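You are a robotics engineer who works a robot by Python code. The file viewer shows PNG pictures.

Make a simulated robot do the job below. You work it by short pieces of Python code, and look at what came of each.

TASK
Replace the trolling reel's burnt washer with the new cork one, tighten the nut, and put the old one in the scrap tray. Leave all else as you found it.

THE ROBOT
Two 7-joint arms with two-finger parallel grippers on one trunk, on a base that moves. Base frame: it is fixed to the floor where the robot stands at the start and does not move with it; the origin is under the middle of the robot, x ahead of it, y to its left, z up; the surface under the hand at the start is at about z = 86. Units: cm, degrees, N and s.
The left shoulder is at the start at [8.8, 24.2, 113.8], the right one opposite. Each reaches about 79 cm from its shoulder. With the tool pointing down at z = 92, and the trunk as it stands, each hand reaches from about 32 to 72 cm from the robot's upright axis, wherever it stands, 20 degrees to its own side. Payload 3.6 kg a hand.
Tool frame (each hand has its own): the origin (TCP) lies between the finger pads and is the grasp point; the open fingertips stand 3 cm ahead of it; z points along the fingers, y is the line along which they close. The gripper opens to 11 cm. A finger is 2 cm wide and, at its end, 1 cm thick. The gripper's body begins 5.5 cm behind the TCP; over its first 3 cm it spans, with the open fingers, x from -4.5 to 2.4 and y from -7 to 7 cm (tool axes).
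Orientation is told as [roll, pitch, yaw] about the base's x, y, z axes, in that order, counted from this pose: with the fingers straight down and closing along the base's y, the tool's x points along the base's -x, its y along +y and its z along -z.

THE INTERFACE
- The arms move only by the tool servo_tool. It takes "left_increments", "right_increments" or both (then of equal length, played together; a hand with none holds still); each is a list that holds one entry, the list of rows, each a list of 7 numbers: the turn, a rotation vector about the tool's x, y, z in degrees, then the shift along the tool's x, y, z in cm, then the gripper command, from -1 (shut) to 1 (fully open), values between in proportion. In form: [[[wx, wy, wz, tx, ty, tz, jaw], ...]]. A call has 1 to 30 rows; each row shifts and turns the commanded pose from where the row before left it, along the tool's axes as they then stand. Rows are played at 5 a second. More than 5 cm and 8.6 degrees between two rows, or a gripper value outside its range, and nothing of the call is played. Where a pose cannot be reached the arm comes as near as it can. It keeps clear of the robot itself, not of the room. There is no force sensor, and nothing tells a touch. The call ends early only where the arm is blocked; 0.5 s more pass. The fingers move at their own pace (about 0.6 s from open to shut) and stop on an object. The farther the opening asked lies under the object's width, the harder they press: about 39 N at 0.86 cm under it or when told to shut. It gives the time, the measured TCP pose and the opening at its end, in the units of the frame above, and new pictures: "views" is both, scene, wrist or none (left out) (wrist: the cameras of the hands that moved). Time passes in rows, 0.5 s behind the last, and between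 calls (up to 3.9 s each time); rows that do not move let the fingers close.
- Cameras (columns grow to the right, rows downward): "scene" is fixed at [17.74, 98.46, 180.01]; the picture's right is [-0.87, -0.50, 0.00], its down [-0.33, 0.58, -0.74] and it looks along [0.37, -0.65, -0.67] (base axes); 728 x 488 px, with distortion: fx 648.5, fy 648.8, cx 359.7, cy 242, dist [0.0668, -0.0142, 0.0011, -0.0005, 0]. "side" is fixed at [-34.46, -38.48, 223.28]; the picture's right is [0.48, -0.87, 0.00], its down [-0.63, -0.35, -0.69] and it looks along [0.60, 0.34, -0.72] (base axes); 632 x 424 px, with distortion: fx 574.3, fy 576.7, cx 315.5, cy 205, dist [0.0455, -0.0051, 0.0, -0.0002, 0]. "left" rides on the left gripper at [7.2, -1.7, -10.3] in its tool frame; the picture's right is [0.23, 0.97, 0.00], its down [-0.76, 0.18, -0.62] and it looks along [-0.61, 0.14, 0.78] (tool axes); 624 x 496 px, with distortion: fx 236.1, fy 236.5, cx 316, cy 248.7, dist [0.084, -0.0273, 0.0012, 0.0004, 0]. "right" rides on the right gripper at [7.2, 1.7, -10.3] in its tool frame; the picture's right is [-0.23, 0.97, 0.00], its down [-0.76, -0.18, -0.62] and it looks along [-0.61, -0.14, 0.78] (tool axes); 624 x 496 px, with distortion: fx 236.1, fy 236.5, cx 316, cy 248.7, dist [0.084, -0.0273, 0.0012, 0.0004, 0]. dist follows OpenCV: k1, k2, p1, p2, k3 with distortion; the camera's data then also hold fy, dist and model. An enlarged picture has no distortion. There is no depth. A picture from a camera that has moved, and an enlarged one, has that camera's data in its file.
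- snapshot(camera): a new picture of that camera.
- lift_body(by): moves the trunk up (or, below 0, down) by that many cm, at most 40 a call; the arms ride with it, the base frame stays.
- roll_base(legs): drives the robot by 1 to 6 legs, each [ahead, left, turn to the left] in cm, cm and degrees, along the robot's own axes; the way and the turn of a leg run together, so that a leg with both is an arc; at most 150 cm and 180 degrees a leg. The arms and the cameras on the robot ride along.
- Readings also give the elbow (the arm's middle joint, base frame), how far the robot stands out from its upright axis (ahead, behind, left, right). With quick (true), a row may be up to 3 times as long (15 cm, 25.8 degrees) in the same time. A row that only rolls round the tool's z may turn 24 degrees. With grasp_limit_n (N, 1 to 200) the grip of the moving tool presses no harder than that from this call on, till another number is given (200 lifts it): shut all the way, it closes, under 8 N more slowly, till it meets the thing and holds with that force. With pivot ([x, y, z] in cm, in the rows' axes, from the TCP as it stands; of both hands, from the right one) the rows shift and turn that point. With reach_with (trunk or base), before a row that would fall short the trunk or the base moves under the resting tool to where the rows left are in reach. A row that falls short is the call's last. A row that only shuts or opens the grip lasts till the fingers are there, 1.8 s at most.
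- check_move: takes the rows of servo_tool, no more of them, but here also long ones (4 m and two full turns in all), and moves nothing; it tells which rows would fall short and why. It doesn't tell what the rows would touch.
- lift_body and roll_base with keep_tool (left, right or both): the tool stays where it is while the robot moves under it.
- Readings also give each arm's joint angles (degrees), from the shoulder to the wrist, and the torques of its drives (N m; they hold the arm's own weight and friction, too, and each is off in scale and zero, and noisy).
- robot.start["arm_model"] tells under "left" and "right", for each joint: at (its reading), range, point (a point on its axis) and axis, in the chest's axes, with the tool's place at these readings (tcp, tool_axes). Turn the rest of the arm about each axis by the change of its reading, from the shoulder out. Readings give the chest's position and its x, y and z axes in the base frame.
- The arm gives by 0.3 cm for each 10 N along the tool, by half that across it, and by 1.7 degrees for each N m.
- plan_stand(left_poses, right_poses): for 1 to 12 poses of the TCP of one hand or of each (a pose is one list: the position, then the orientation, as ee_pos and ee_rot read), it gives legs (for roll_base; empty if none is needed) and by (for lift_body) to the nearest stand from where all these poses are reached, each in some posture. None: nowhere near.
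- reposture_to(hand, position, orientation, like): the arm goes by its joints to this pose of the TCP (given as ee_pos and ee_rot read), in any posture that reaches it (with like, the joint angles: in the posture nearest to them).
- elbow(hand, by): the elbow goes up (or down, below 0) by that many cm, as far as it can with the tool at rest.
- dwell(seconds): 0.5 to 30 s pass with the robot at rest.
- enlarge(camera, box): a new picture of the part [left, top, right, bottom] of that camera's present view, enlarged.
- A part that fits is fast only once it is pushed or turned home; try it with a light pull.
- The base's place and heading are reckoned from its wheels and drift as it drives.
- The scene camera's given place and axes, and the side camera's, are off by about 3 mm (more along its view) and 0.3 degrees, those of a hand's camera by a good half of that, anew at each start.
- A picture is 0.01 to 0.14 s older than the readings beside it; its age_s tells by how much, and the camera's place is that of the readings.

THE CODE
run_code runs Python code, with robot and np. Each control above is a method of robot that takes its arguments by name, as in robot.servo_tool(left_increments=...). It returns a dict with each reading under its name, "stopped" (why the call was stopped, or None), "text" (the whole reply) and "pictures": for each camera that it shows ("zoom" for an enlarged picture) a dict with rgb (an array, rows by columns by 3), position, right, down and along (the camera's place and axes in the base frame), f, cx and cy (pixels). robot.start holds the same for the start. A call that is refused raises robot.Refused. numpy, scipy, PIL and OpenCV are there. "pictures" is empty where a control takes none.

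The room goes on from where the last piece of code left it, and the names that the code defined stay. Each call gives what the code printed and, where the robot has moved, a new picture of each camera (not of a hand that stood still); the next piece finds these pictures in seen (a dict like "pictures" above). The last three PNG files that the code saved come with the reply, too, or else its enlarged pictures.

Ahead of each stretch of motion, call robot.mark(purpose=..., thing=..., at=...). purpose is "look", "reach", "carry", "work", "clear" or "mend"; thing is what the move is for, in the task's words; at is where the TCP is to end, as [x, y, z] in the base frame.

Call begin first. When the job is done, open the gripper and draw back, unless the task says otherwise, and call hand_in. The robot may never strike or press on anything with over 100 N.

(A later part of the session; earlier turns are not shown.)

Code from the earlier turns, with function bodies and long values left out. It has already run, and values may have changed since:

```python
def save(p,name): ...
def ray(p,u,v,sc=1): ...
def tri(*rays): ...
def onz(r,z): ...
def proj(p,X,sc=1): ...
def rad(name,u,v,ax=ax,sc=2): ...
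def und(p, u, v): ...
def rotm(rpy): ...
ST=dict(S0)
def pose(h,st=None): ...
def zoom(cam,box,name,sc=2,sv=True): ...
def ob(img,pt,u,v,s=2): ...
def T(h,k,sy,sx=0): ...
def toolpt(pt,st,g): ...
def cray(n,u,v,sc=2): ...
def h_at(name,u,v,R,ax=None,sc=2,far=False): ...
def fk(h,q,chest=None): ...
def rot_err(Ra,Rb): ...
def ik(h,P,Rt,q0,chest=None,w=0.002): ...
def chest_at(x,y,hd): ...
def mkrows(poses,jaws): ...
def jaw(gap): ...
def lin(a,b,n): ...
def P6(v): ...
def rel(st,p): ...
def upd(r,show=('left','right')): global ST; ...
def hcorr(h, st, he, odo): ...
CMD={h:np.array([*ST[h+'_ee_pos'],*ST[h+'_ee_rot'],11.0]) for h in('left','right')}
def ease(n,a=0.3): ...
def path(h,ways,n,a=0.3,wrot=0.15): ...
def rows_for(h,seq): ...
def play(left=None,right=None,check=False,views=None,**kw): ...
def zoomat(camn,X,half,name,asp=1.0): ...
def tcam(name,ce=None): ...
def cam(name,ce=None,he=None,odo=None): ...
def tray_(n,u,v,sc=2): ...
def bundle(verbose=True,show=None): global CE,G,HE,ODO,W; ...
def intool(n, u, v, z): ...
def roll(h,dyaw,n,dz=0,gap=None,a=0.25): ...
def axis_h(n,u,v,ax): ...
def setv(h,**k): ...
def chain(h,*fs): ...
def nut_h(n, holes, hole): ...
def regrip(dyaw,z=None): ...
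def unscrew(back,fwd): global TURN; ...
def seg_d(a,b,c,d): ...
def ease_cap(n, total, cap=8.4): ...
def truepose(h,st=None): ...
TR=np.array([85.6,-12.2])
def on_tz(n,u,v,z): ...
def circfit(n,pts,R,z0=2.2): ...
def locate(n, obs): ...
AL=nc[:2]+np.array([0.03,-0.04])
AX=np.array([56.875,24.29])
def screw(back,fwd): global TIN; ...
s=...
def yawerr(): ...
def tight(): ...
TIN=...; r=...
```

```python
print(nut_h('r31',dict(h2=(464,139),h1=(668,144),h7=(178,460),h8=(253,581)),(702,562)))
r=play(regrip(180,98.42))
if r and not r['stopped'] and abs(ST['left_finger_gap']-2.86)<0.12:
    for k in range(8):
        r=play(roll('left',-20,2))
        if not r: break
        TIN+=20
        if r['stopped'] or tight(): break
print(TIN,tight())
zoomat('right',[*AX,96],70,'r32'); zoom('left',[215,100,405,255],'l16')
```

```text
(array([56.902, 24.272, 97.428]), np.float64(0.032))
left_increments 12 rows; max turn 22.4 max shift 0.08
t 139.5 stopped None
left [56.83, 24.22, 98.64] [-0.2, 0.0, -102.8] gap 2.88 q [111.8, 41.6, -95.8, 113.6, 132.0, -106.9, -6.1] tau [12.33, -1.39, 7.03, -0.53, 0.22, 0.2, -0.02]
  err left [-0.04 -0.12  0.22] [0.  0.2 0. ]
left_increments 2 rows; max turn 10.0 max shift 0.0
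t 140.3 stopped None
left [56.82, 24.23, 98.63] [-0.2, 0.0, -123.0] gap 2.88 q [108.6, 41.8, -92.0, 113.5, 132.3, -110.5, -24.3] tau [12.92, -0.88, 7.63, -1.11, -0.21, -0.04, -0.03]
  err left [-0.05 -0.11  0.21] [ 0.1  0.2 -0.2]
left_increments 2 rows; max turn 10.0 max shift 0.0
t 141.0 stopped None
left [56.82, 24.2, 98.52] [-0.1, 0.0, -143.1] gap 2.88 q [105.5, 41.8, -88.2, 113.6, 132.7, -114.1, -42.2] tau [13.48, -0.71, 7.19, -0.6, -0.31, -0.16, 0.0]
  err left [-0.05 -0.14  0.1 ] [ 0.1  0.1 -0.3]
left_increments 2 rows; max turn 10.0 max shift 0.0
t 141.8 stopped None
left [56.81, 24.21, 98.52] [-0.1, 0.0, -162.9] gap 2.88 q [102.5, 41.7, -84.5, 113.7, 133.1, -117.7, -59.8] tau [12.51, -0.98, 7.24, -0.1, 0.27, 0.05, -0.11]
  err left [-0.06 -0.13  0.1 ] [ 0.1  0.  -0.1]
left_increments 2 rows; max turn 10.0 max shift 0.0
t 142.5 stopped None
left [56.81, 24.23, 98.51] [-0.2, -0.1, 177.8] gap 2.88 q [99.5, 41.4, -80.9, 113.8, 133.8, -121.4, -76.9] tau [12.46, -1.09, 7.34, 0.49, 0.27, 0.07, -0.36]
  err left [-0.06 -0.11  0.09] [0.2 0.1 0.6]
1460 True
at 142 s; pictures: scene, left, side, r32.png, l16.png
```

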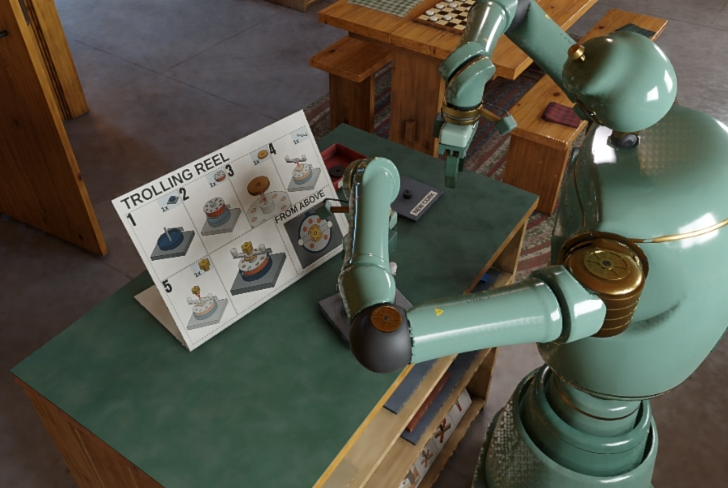

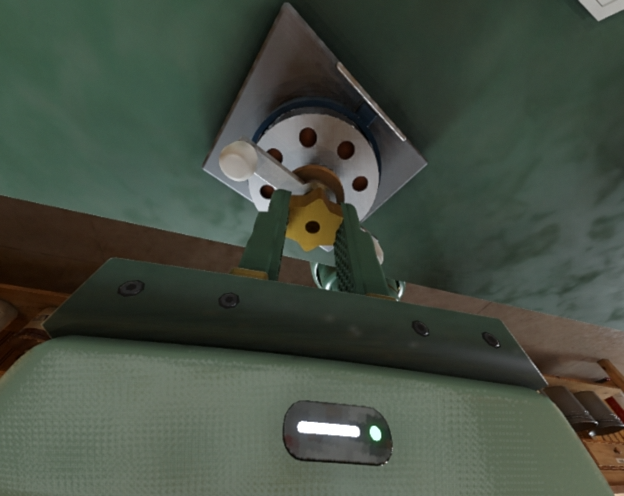

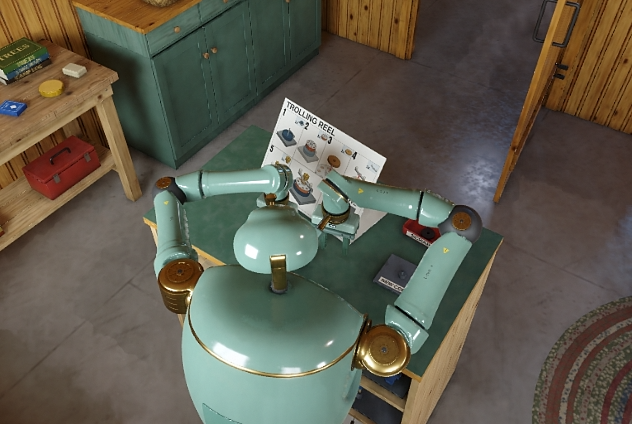

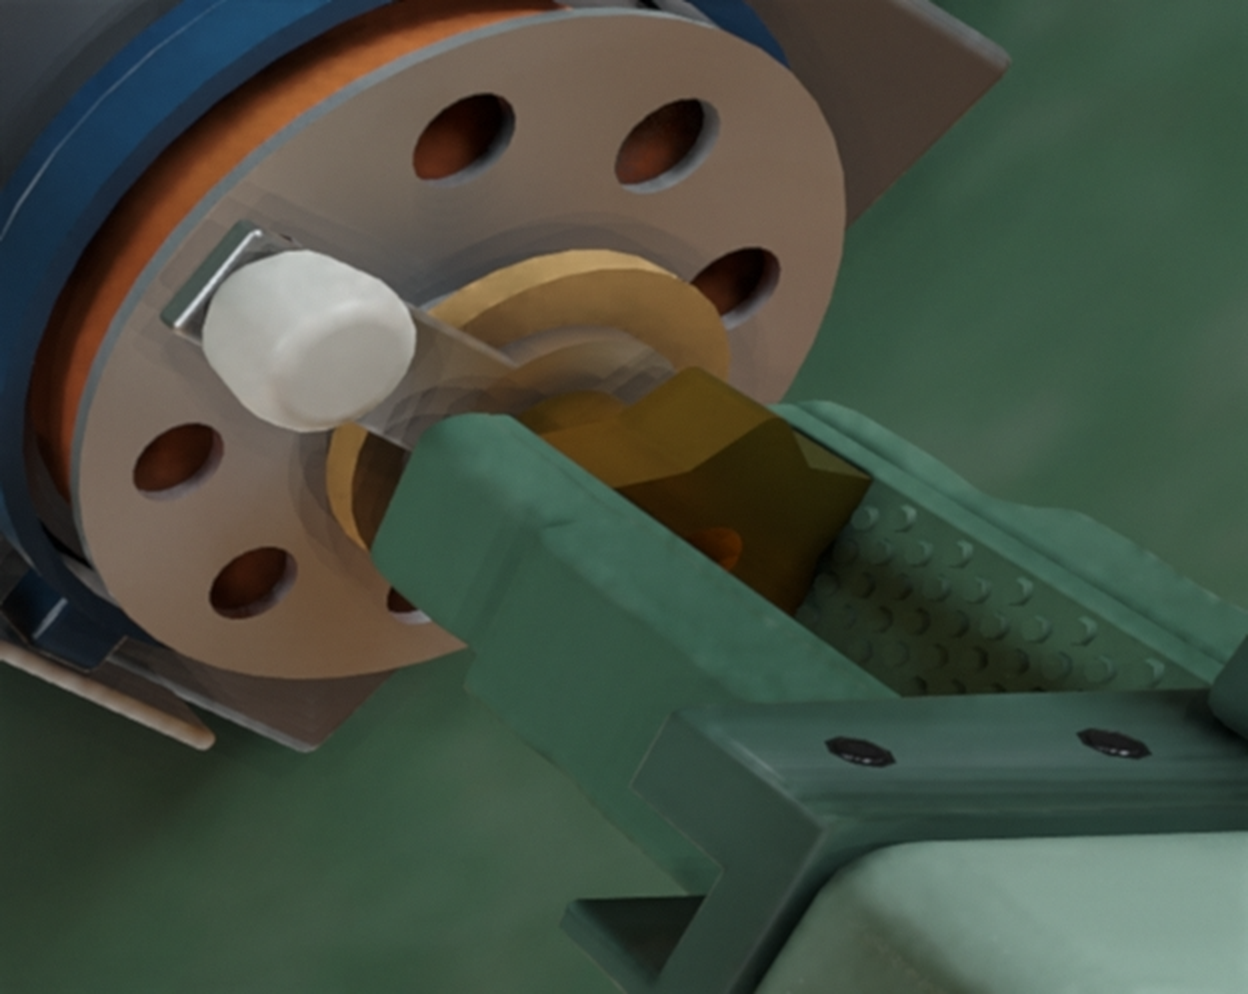

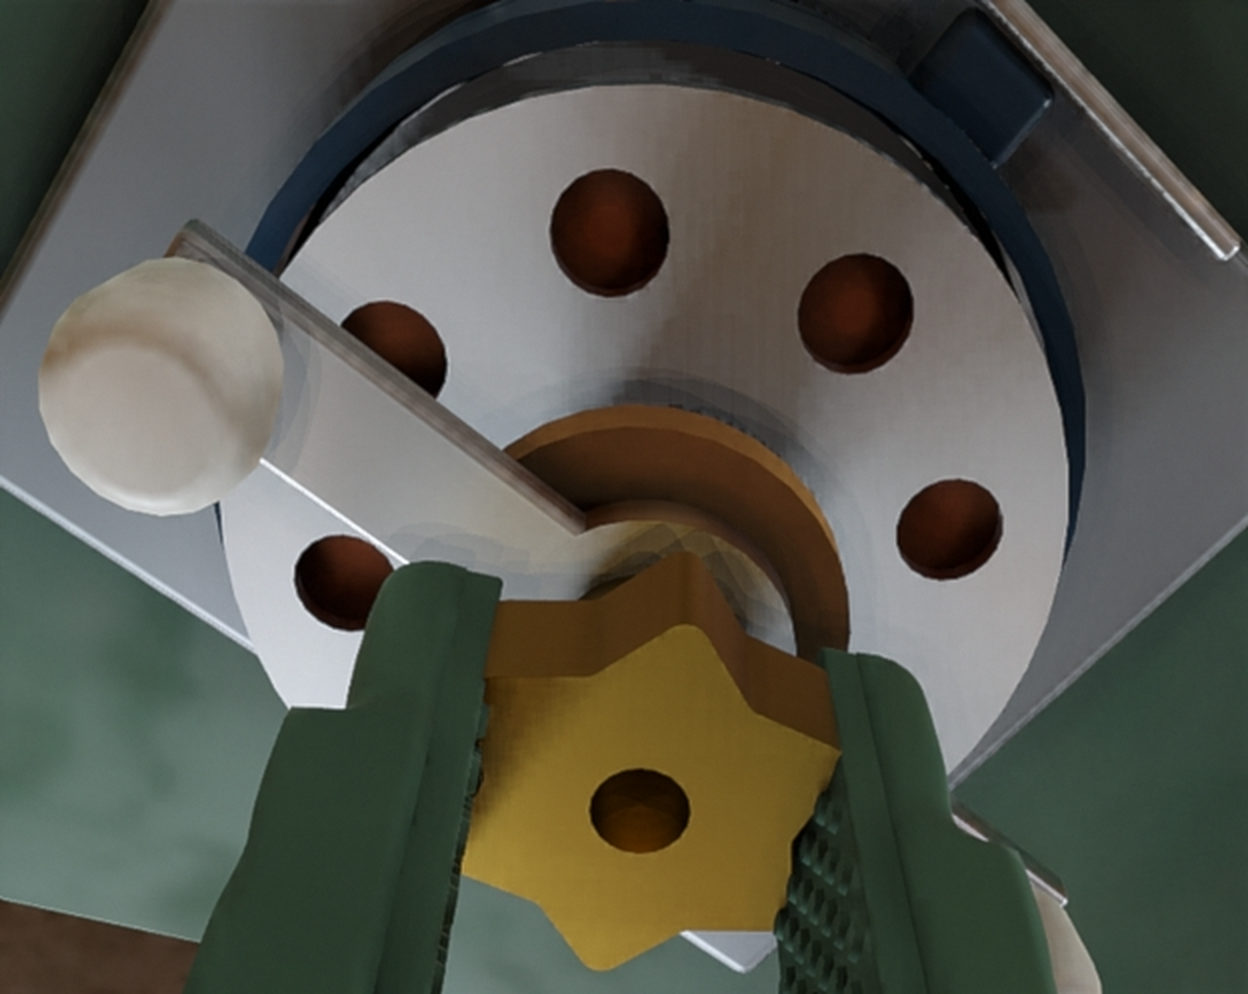

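```python
def star_phase(n,c,pts,z=1.1):
    c=on_tz(n,*c,z); out=[]
    for uv in pts:
        q=on_tz(n,*uv,z)-c; out.append((np.degrees(np.arctan2(q[1],q[0]))+30)%60-30)
    return np.round(out,1)
print(star_phase('l16',(640,811),[(688,624),(600,971)]),star_phase('l15',(638,822),[(686,637),(600,981)]))
r=play(roll('left',-5,2)); TIN+=5
zoom('left',[215,100,405,255],'l17'); zoomat('right',[*AX,96],70,'r33')
```

```text
[-0.6 -0.9] [-0.5 -1.4]
left_increments 2 rows; max turn 2.5 max shift 0.0
t 143.1 stopped None
left [56.8, 24.23, 98.51] [-0.2, 0.0, 173.1] gap 2.88 q [98.8, 41.4, -80.0, 113.9, 134.0, -122.3, -81.1] tau [13.29, -1.24, 7.73, 0.62, 0.29, -0.1, -0.44]
  err left [-0.07 -0.11  0.09] [ 0.2 -0.   0.9]
at 143 s; pictures: scene, left, side, l17.png, r33.png
```

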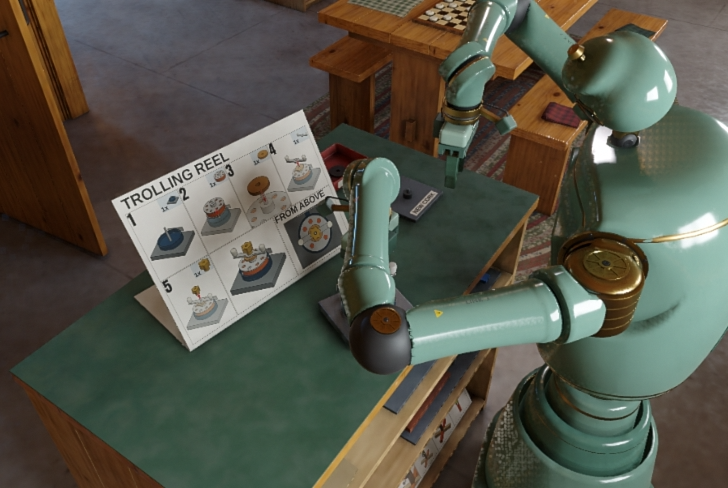

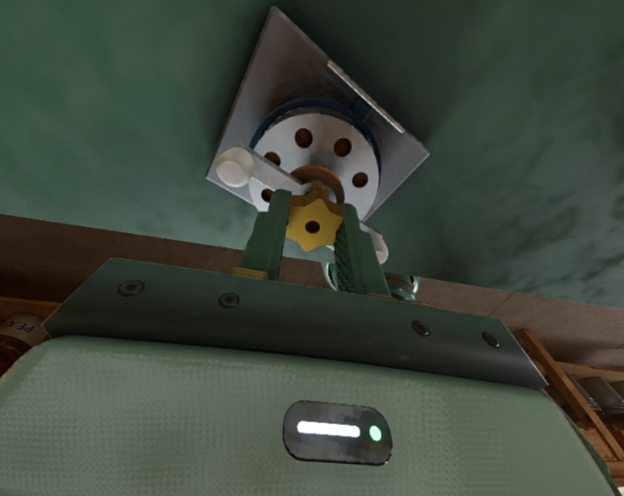

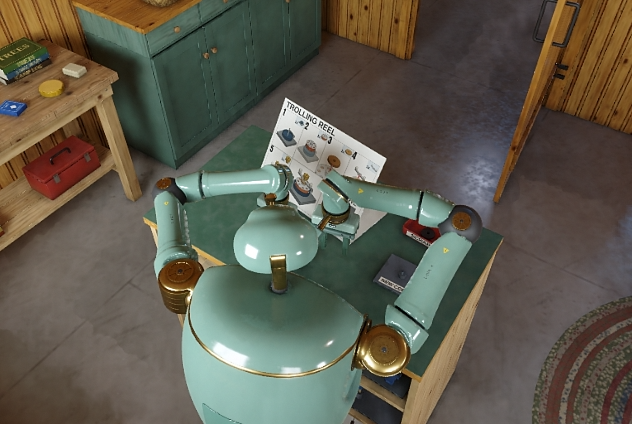

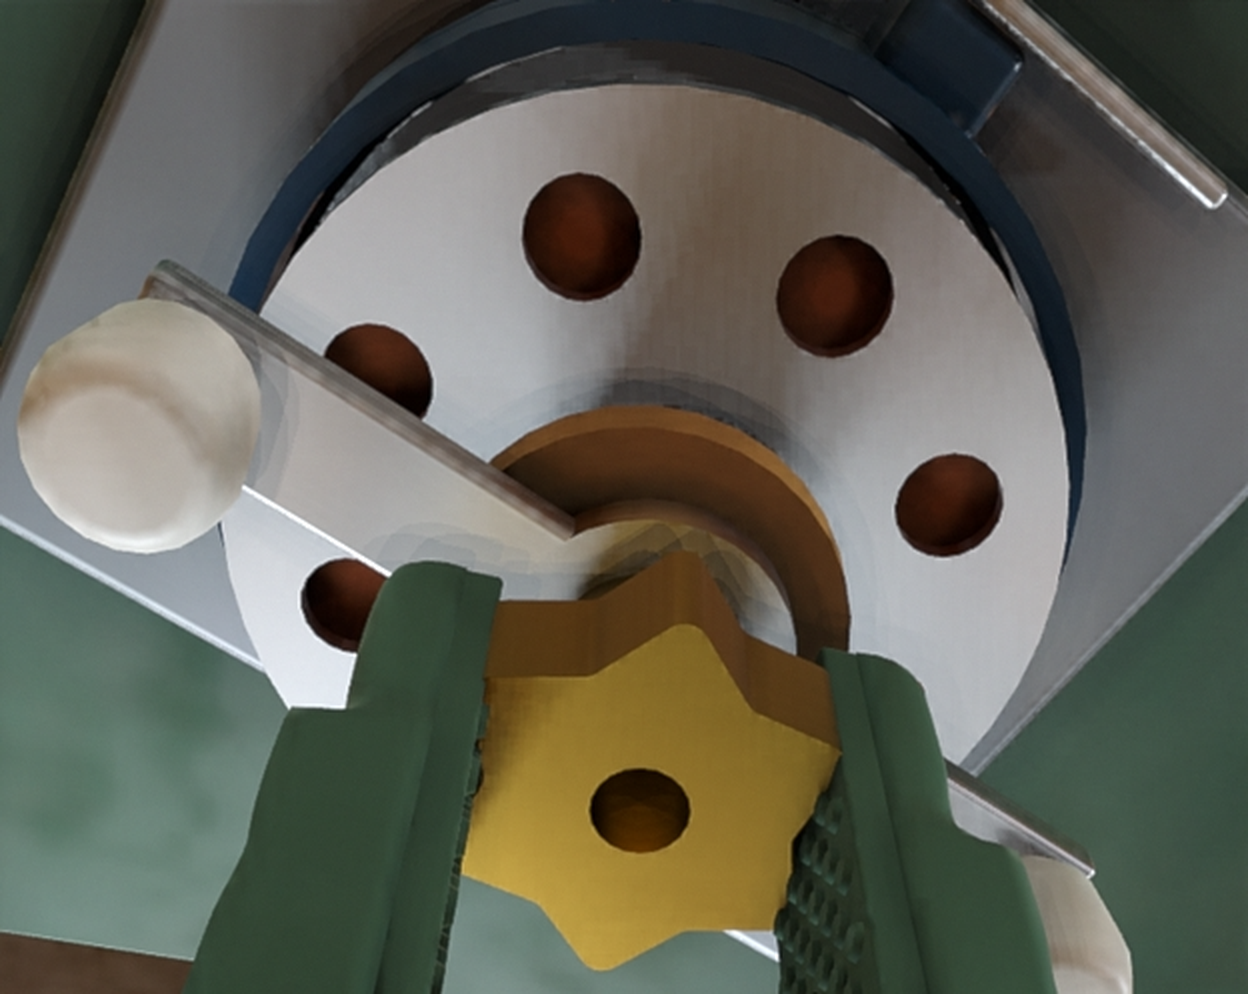

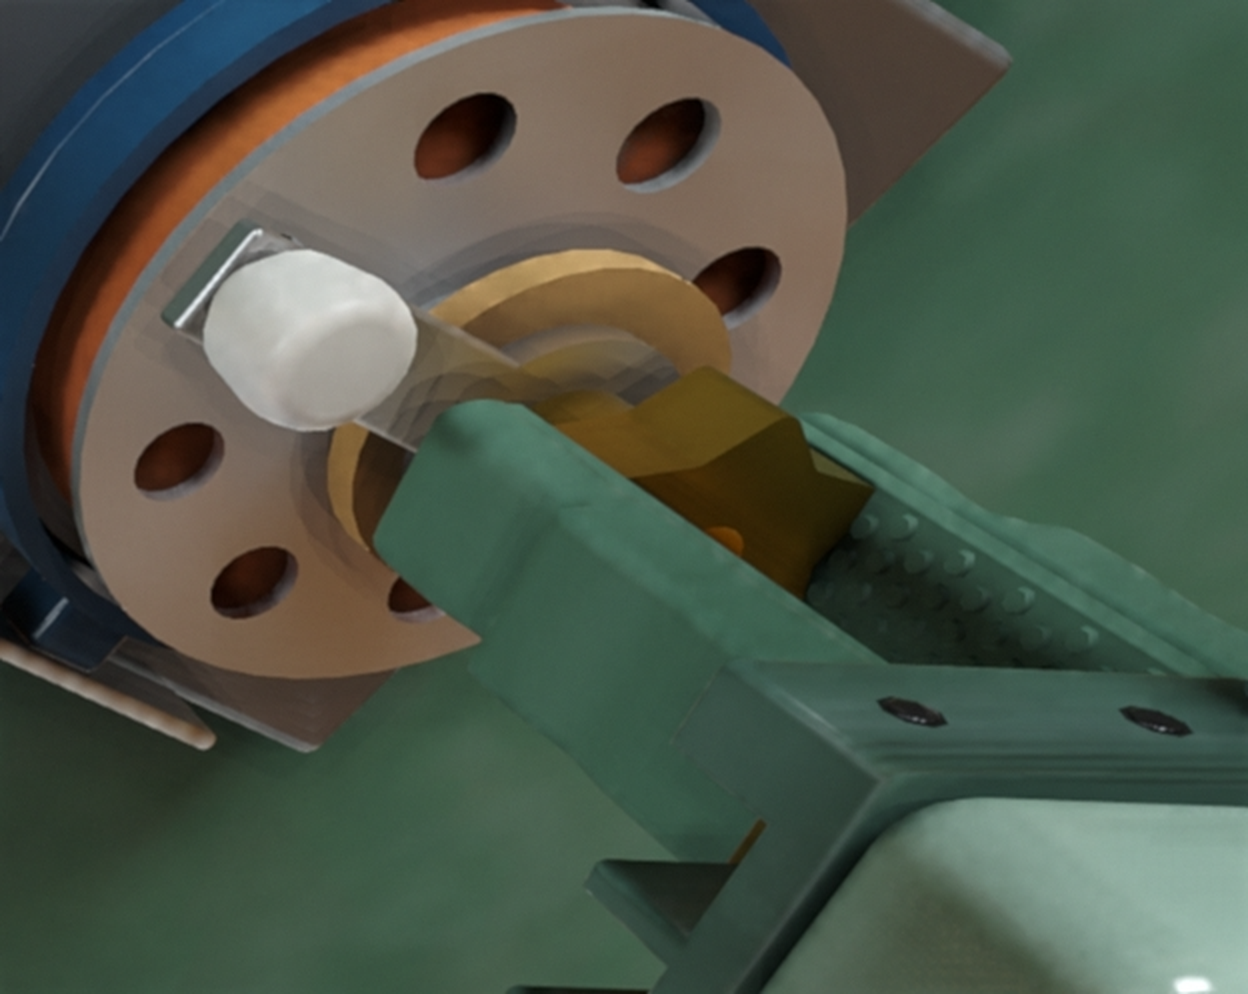

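```python
for k in range(3):
    r=play(roll('left',-7,2)); TIN+=7
    if r['stopped'] or abs(ST['left_joint torques'][6])>0.72 or ST['left_finger_gap']>2.95: break
print(TIN)
zoom('left',[215,100,405,255],'l18'); zoomat('right',[*AX,96],70,'r34')
```

```text
left_increments 2 rows; max turn 3.5 max shift 0.0
t 143.7 stopped None
left [56.81, 24.24, 98.51] [-0.2, 0.0, 166.2] gap 2.88 q [97.7, 41.2, -78.7, 113.7, 134.2, -123.6, -87.2] tau [14.15, -0.35, 8.4, 0.06, -0.42, -0.41, -0.59]
  err left [-0.06 -0.1   0.09] [ 0.2 -0.   1. ]
left_increments 2 rows; max turn 3.5 max shift 0.0
t 144.5 stopped None
left [56.81, 24.24, 98.51] [-0.1, 0.0, 159.5] gap 2.85 q [96.6, 41.1, -77.4, 113.8, 134.6, -124.9, -93.0] tau [13.54, -1.15, 8.14, 0.71, 0.21, -0.29, -0.81]
  err left [-0.06 -0.1   0.09] [ 0.1 -0.   1.3]
1479
at 144 s; pictures: scene, left, side, l18.png, r34.png
```

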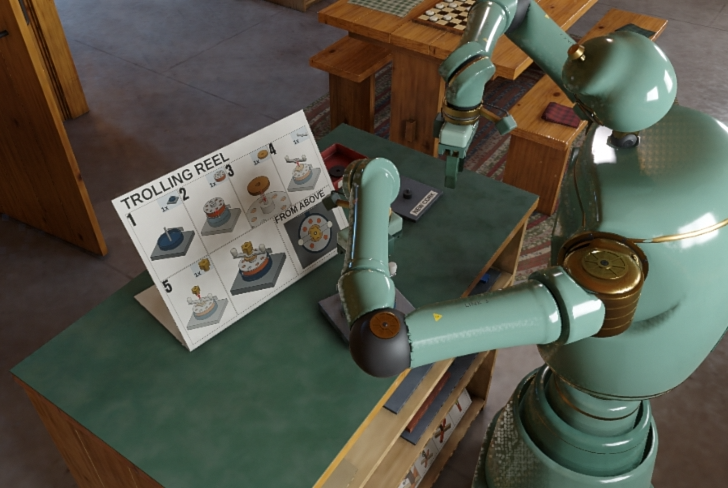

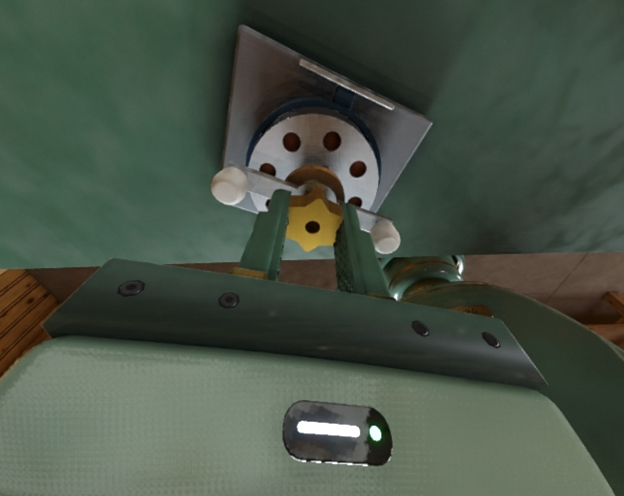

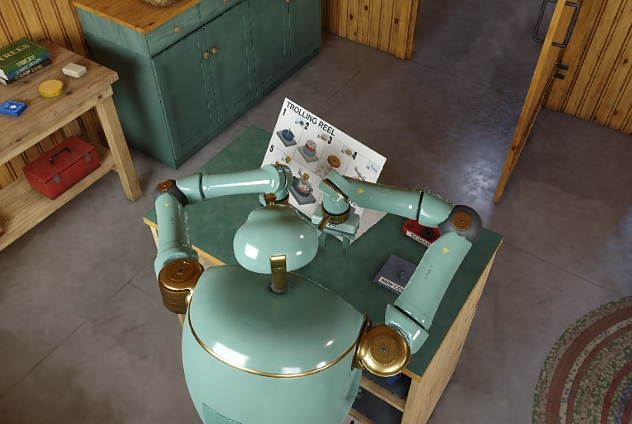

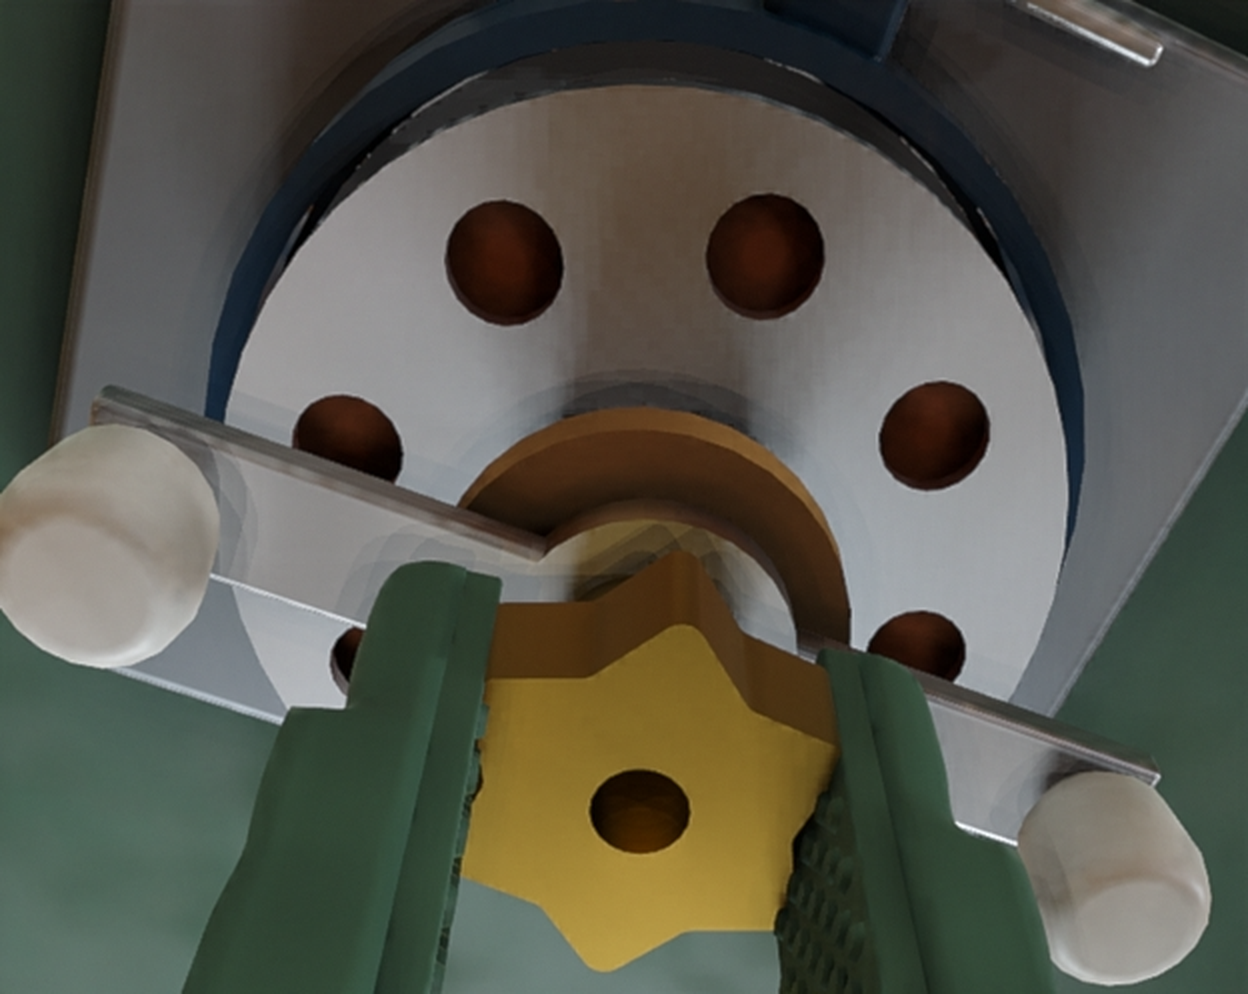

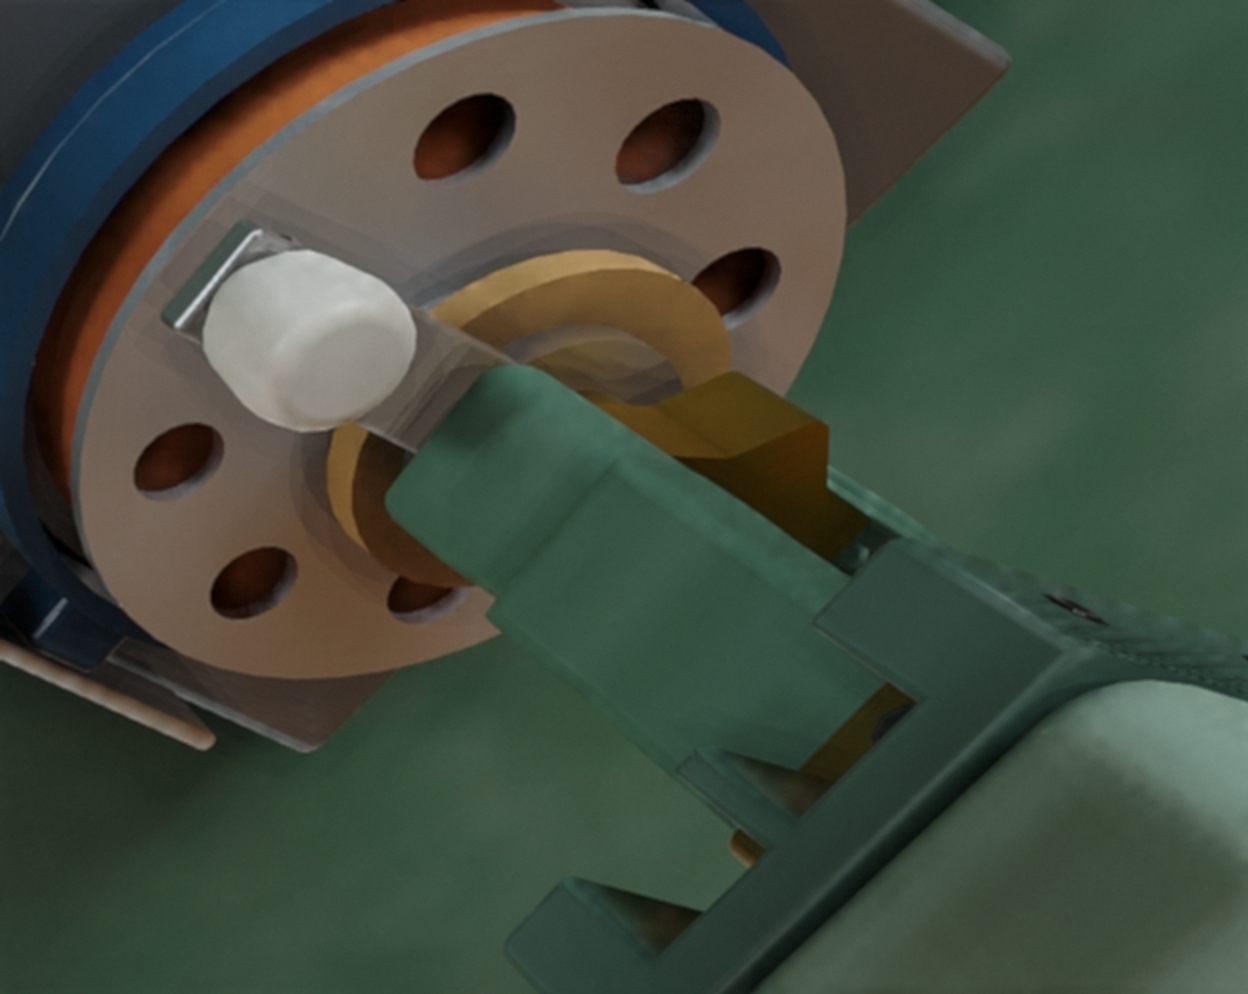

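```python
yw=CMD['left'][5]
Lp=chain('left',lambda:[setv('left',gap=4.8)],lambda:[setv('left',z=z) for z in(99.2,100.6)],
 lambda:path('left',[[AL[0],AL[1]+1.5,103.5,0,0,yw,6],[56,38,105,0,0,yw,10],[54,55,104,0,0,yw,11]],13))
Rp=[setv('right',gap=g) for g in np.linspace(4.6,11,8)]
Rp=[CMD['right'].copy()]*7+Rp
robot.mark(purpose='clear',thing='trolling reel',at=[54,55,104])
r=play(Lp,Rp)
zoomat('scene',[*AX,94],50,'s24'); zoomat('right',[*AX,95],75,'r35'); zoomat('scene',[*TR,87.5],45,'s25')
```

```text
left_increments 16 rows; max turn 0.0 max shift 3.55
right_increments 16 rows; max turn 0.0 max shift 0.0
t 148.5 stopped None
left [54.03, 55.1, 104.15] [0.2, 0.1, 158.3] gap 10.77 q [95.7, 72.8, -65.9, 91.8, 143.2, -140.2, -137.8] tau [11.11, 0.58, 7.25, 0.64, -0.1, 0.01, 0.04]
right [50.65, 2.94, 110.12] [0.3, 0.1, 8.8] gap 11.04 q [130.9, 21.0, -90.2, 114.5, -94.1, 106.5, -120.9] tau [10.7, 0.59, 7.84, -3.04, -0.04, -0.07, -0.08]
  err left [0.03 0.1  0.15] [-0.2 -0.   0.1]
  err right [ 0.15 -0.06 -0.08] [ 0.3  0.1 -0. ]
at 148 s; pictures: scene, right, left, side, s24.png, r35.png, s25.png
```

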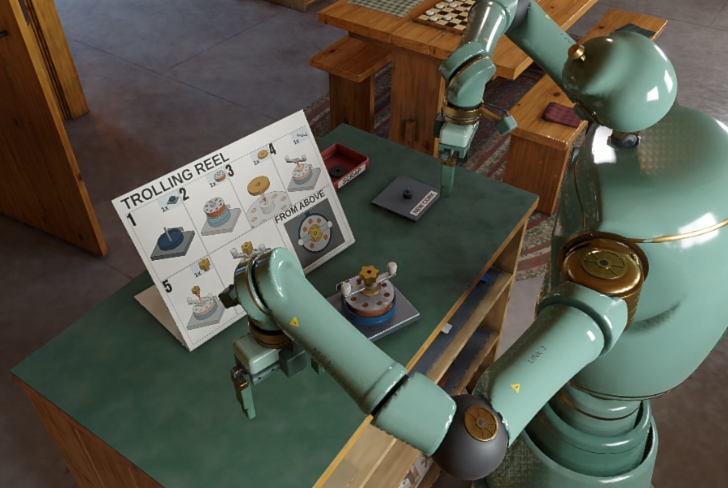

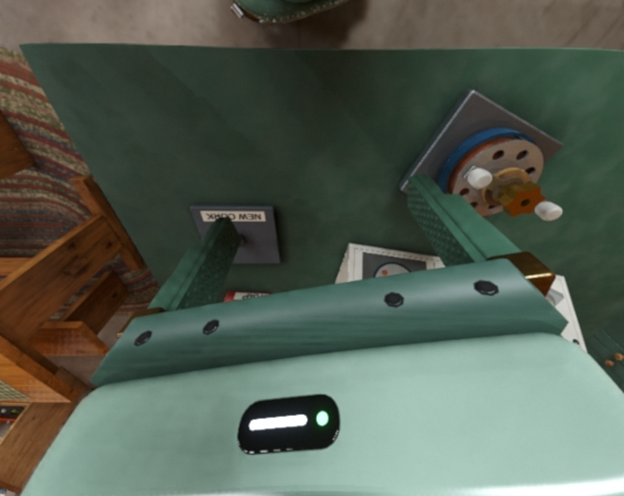

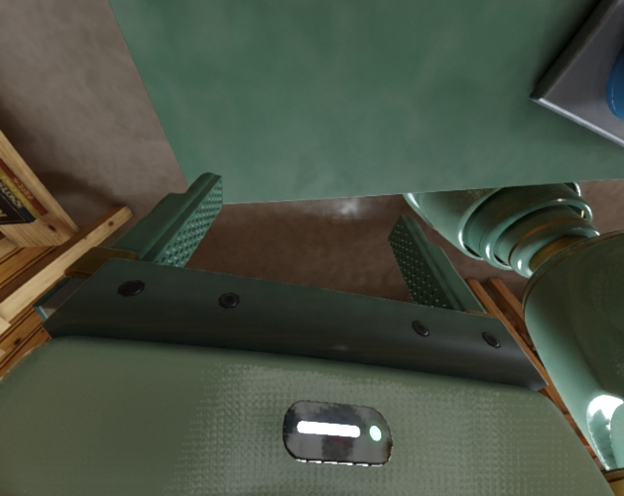

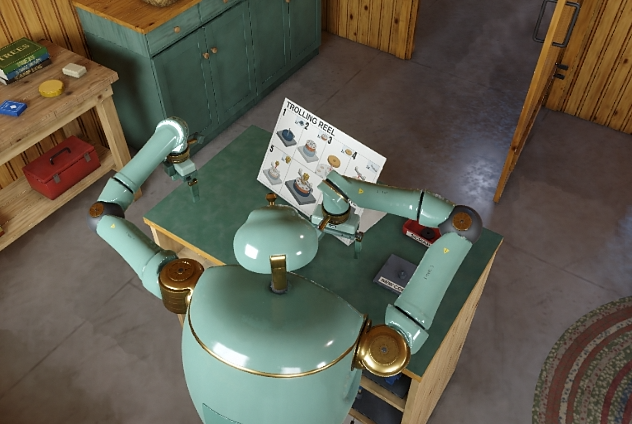

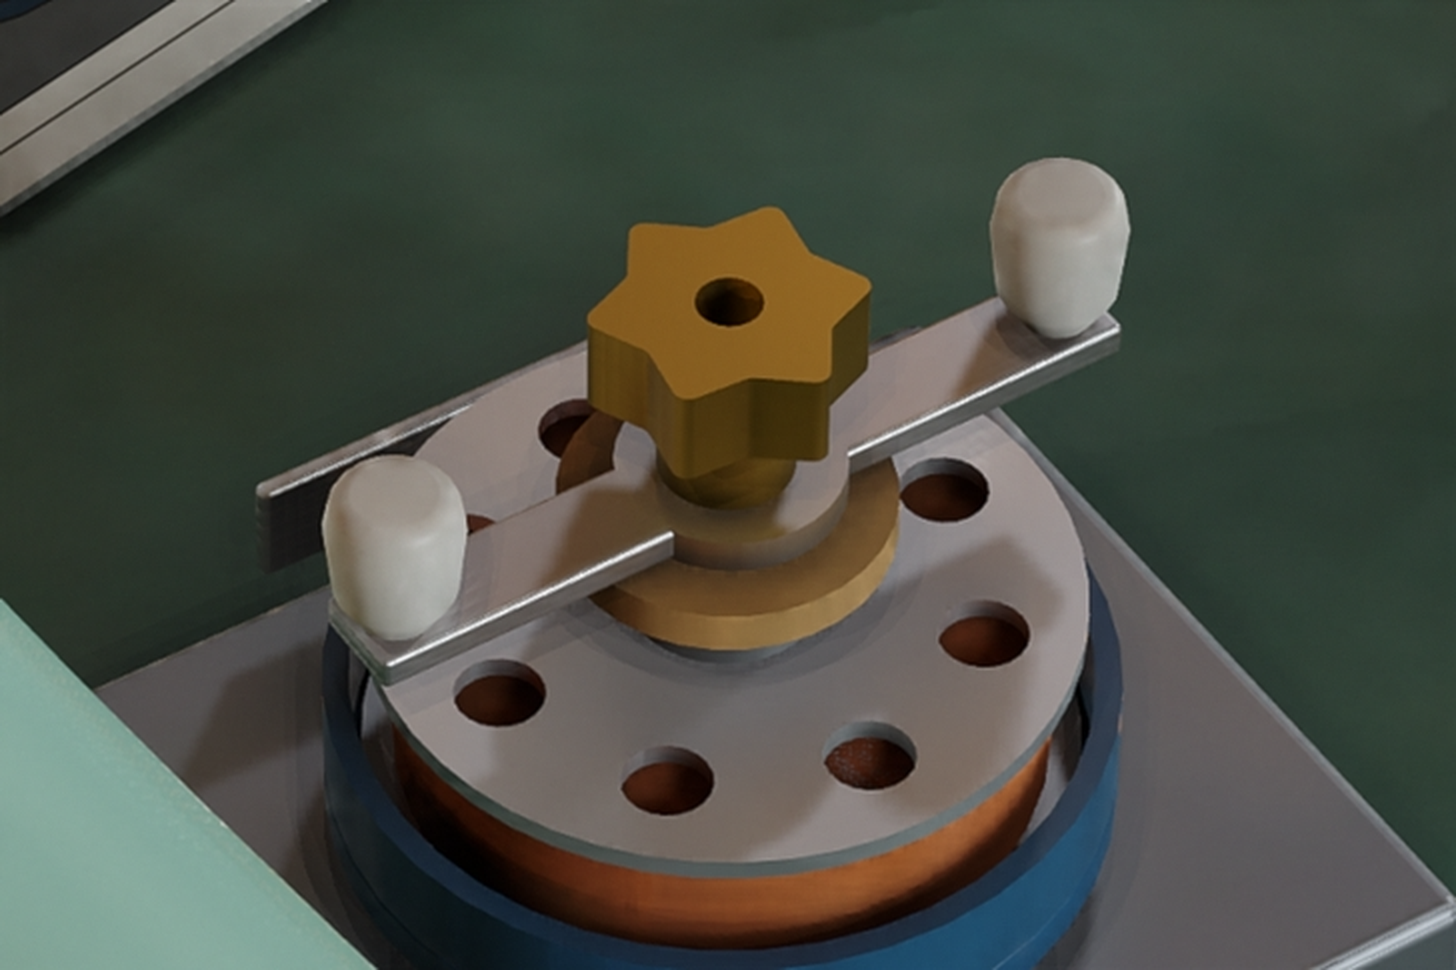

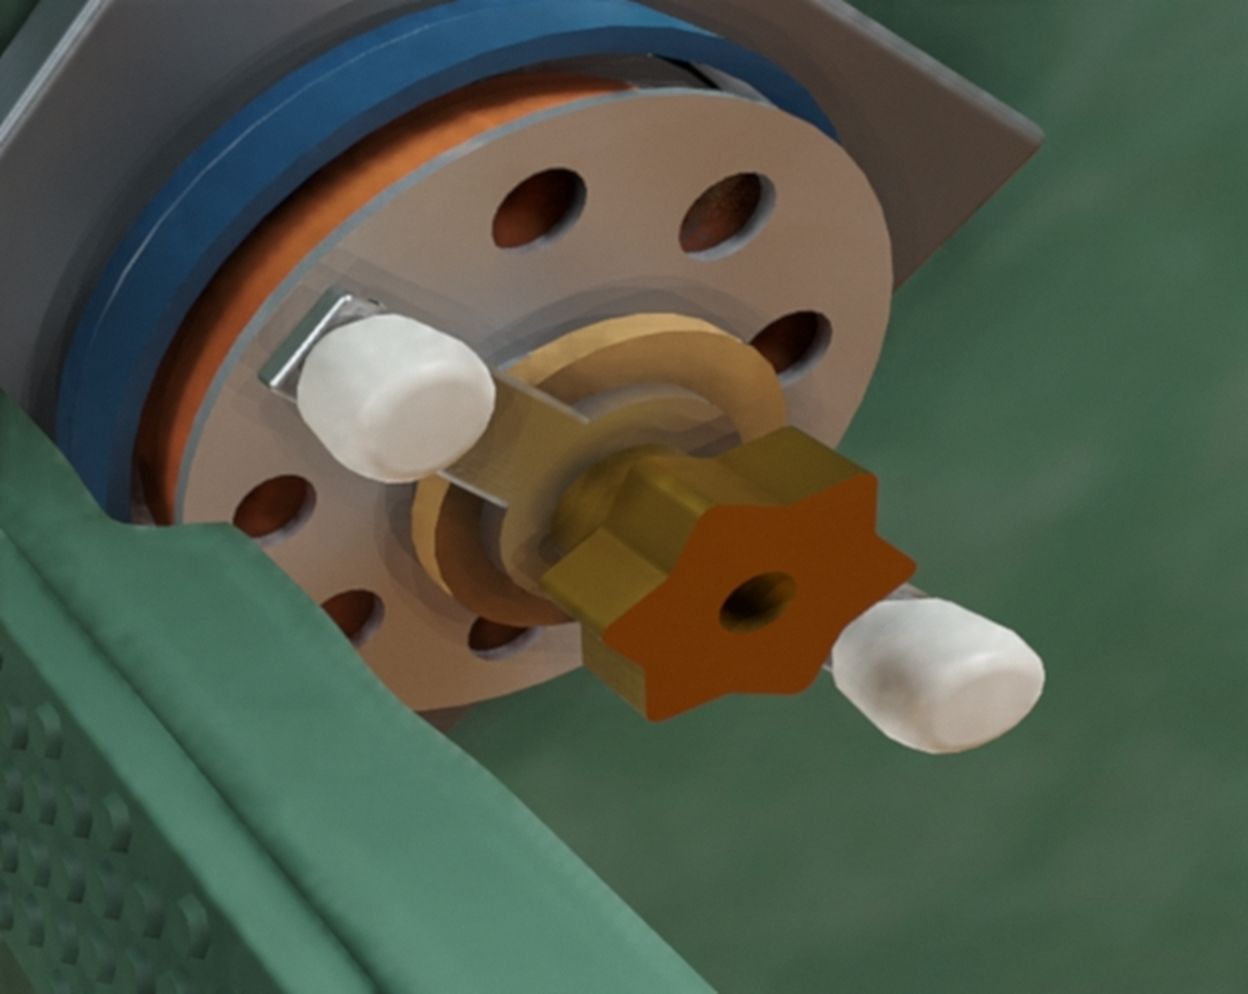

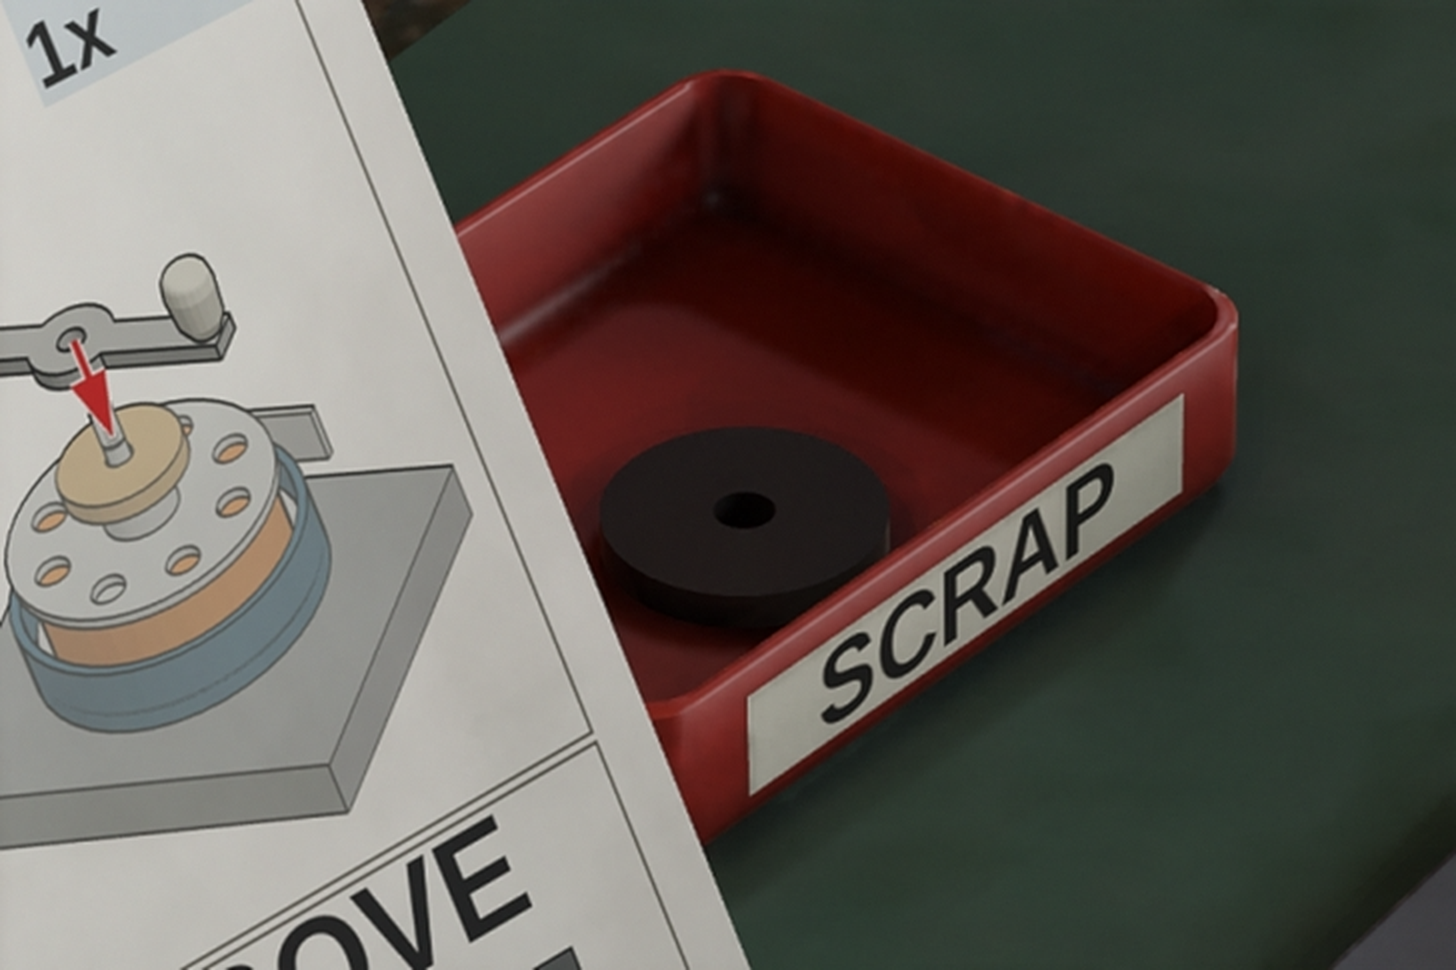

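```python
print('nut top now',axis_h('s24',729,301,AX),'at start',axis_h('s1',712,271,AX))
c=onz(cray('s24',729,301),97.4)
for uv in [(773,207),(870,282),(826,380),(683,398),(588,320),(634,225)]:
    q=onz(cray('s24',*uv),97.4)-c; print((np.degrees(np.arctan2(q[1],q[0]))%60).round(1),end=' ')
print('expected',159.5%60)
```

```text
nut top now (array([56.882, 24.294, 97.412]), np.float64(0.008)) at start (array([56.888, 24.297, 97.416]), np.float64(0.015))
40.6 40.5 39.9 40.5 40.7 40.6 expected 39.5
at 148 s; pictures: none, as the robot has not moved
```

Request:
hand_in()

```text
Handed in.
```

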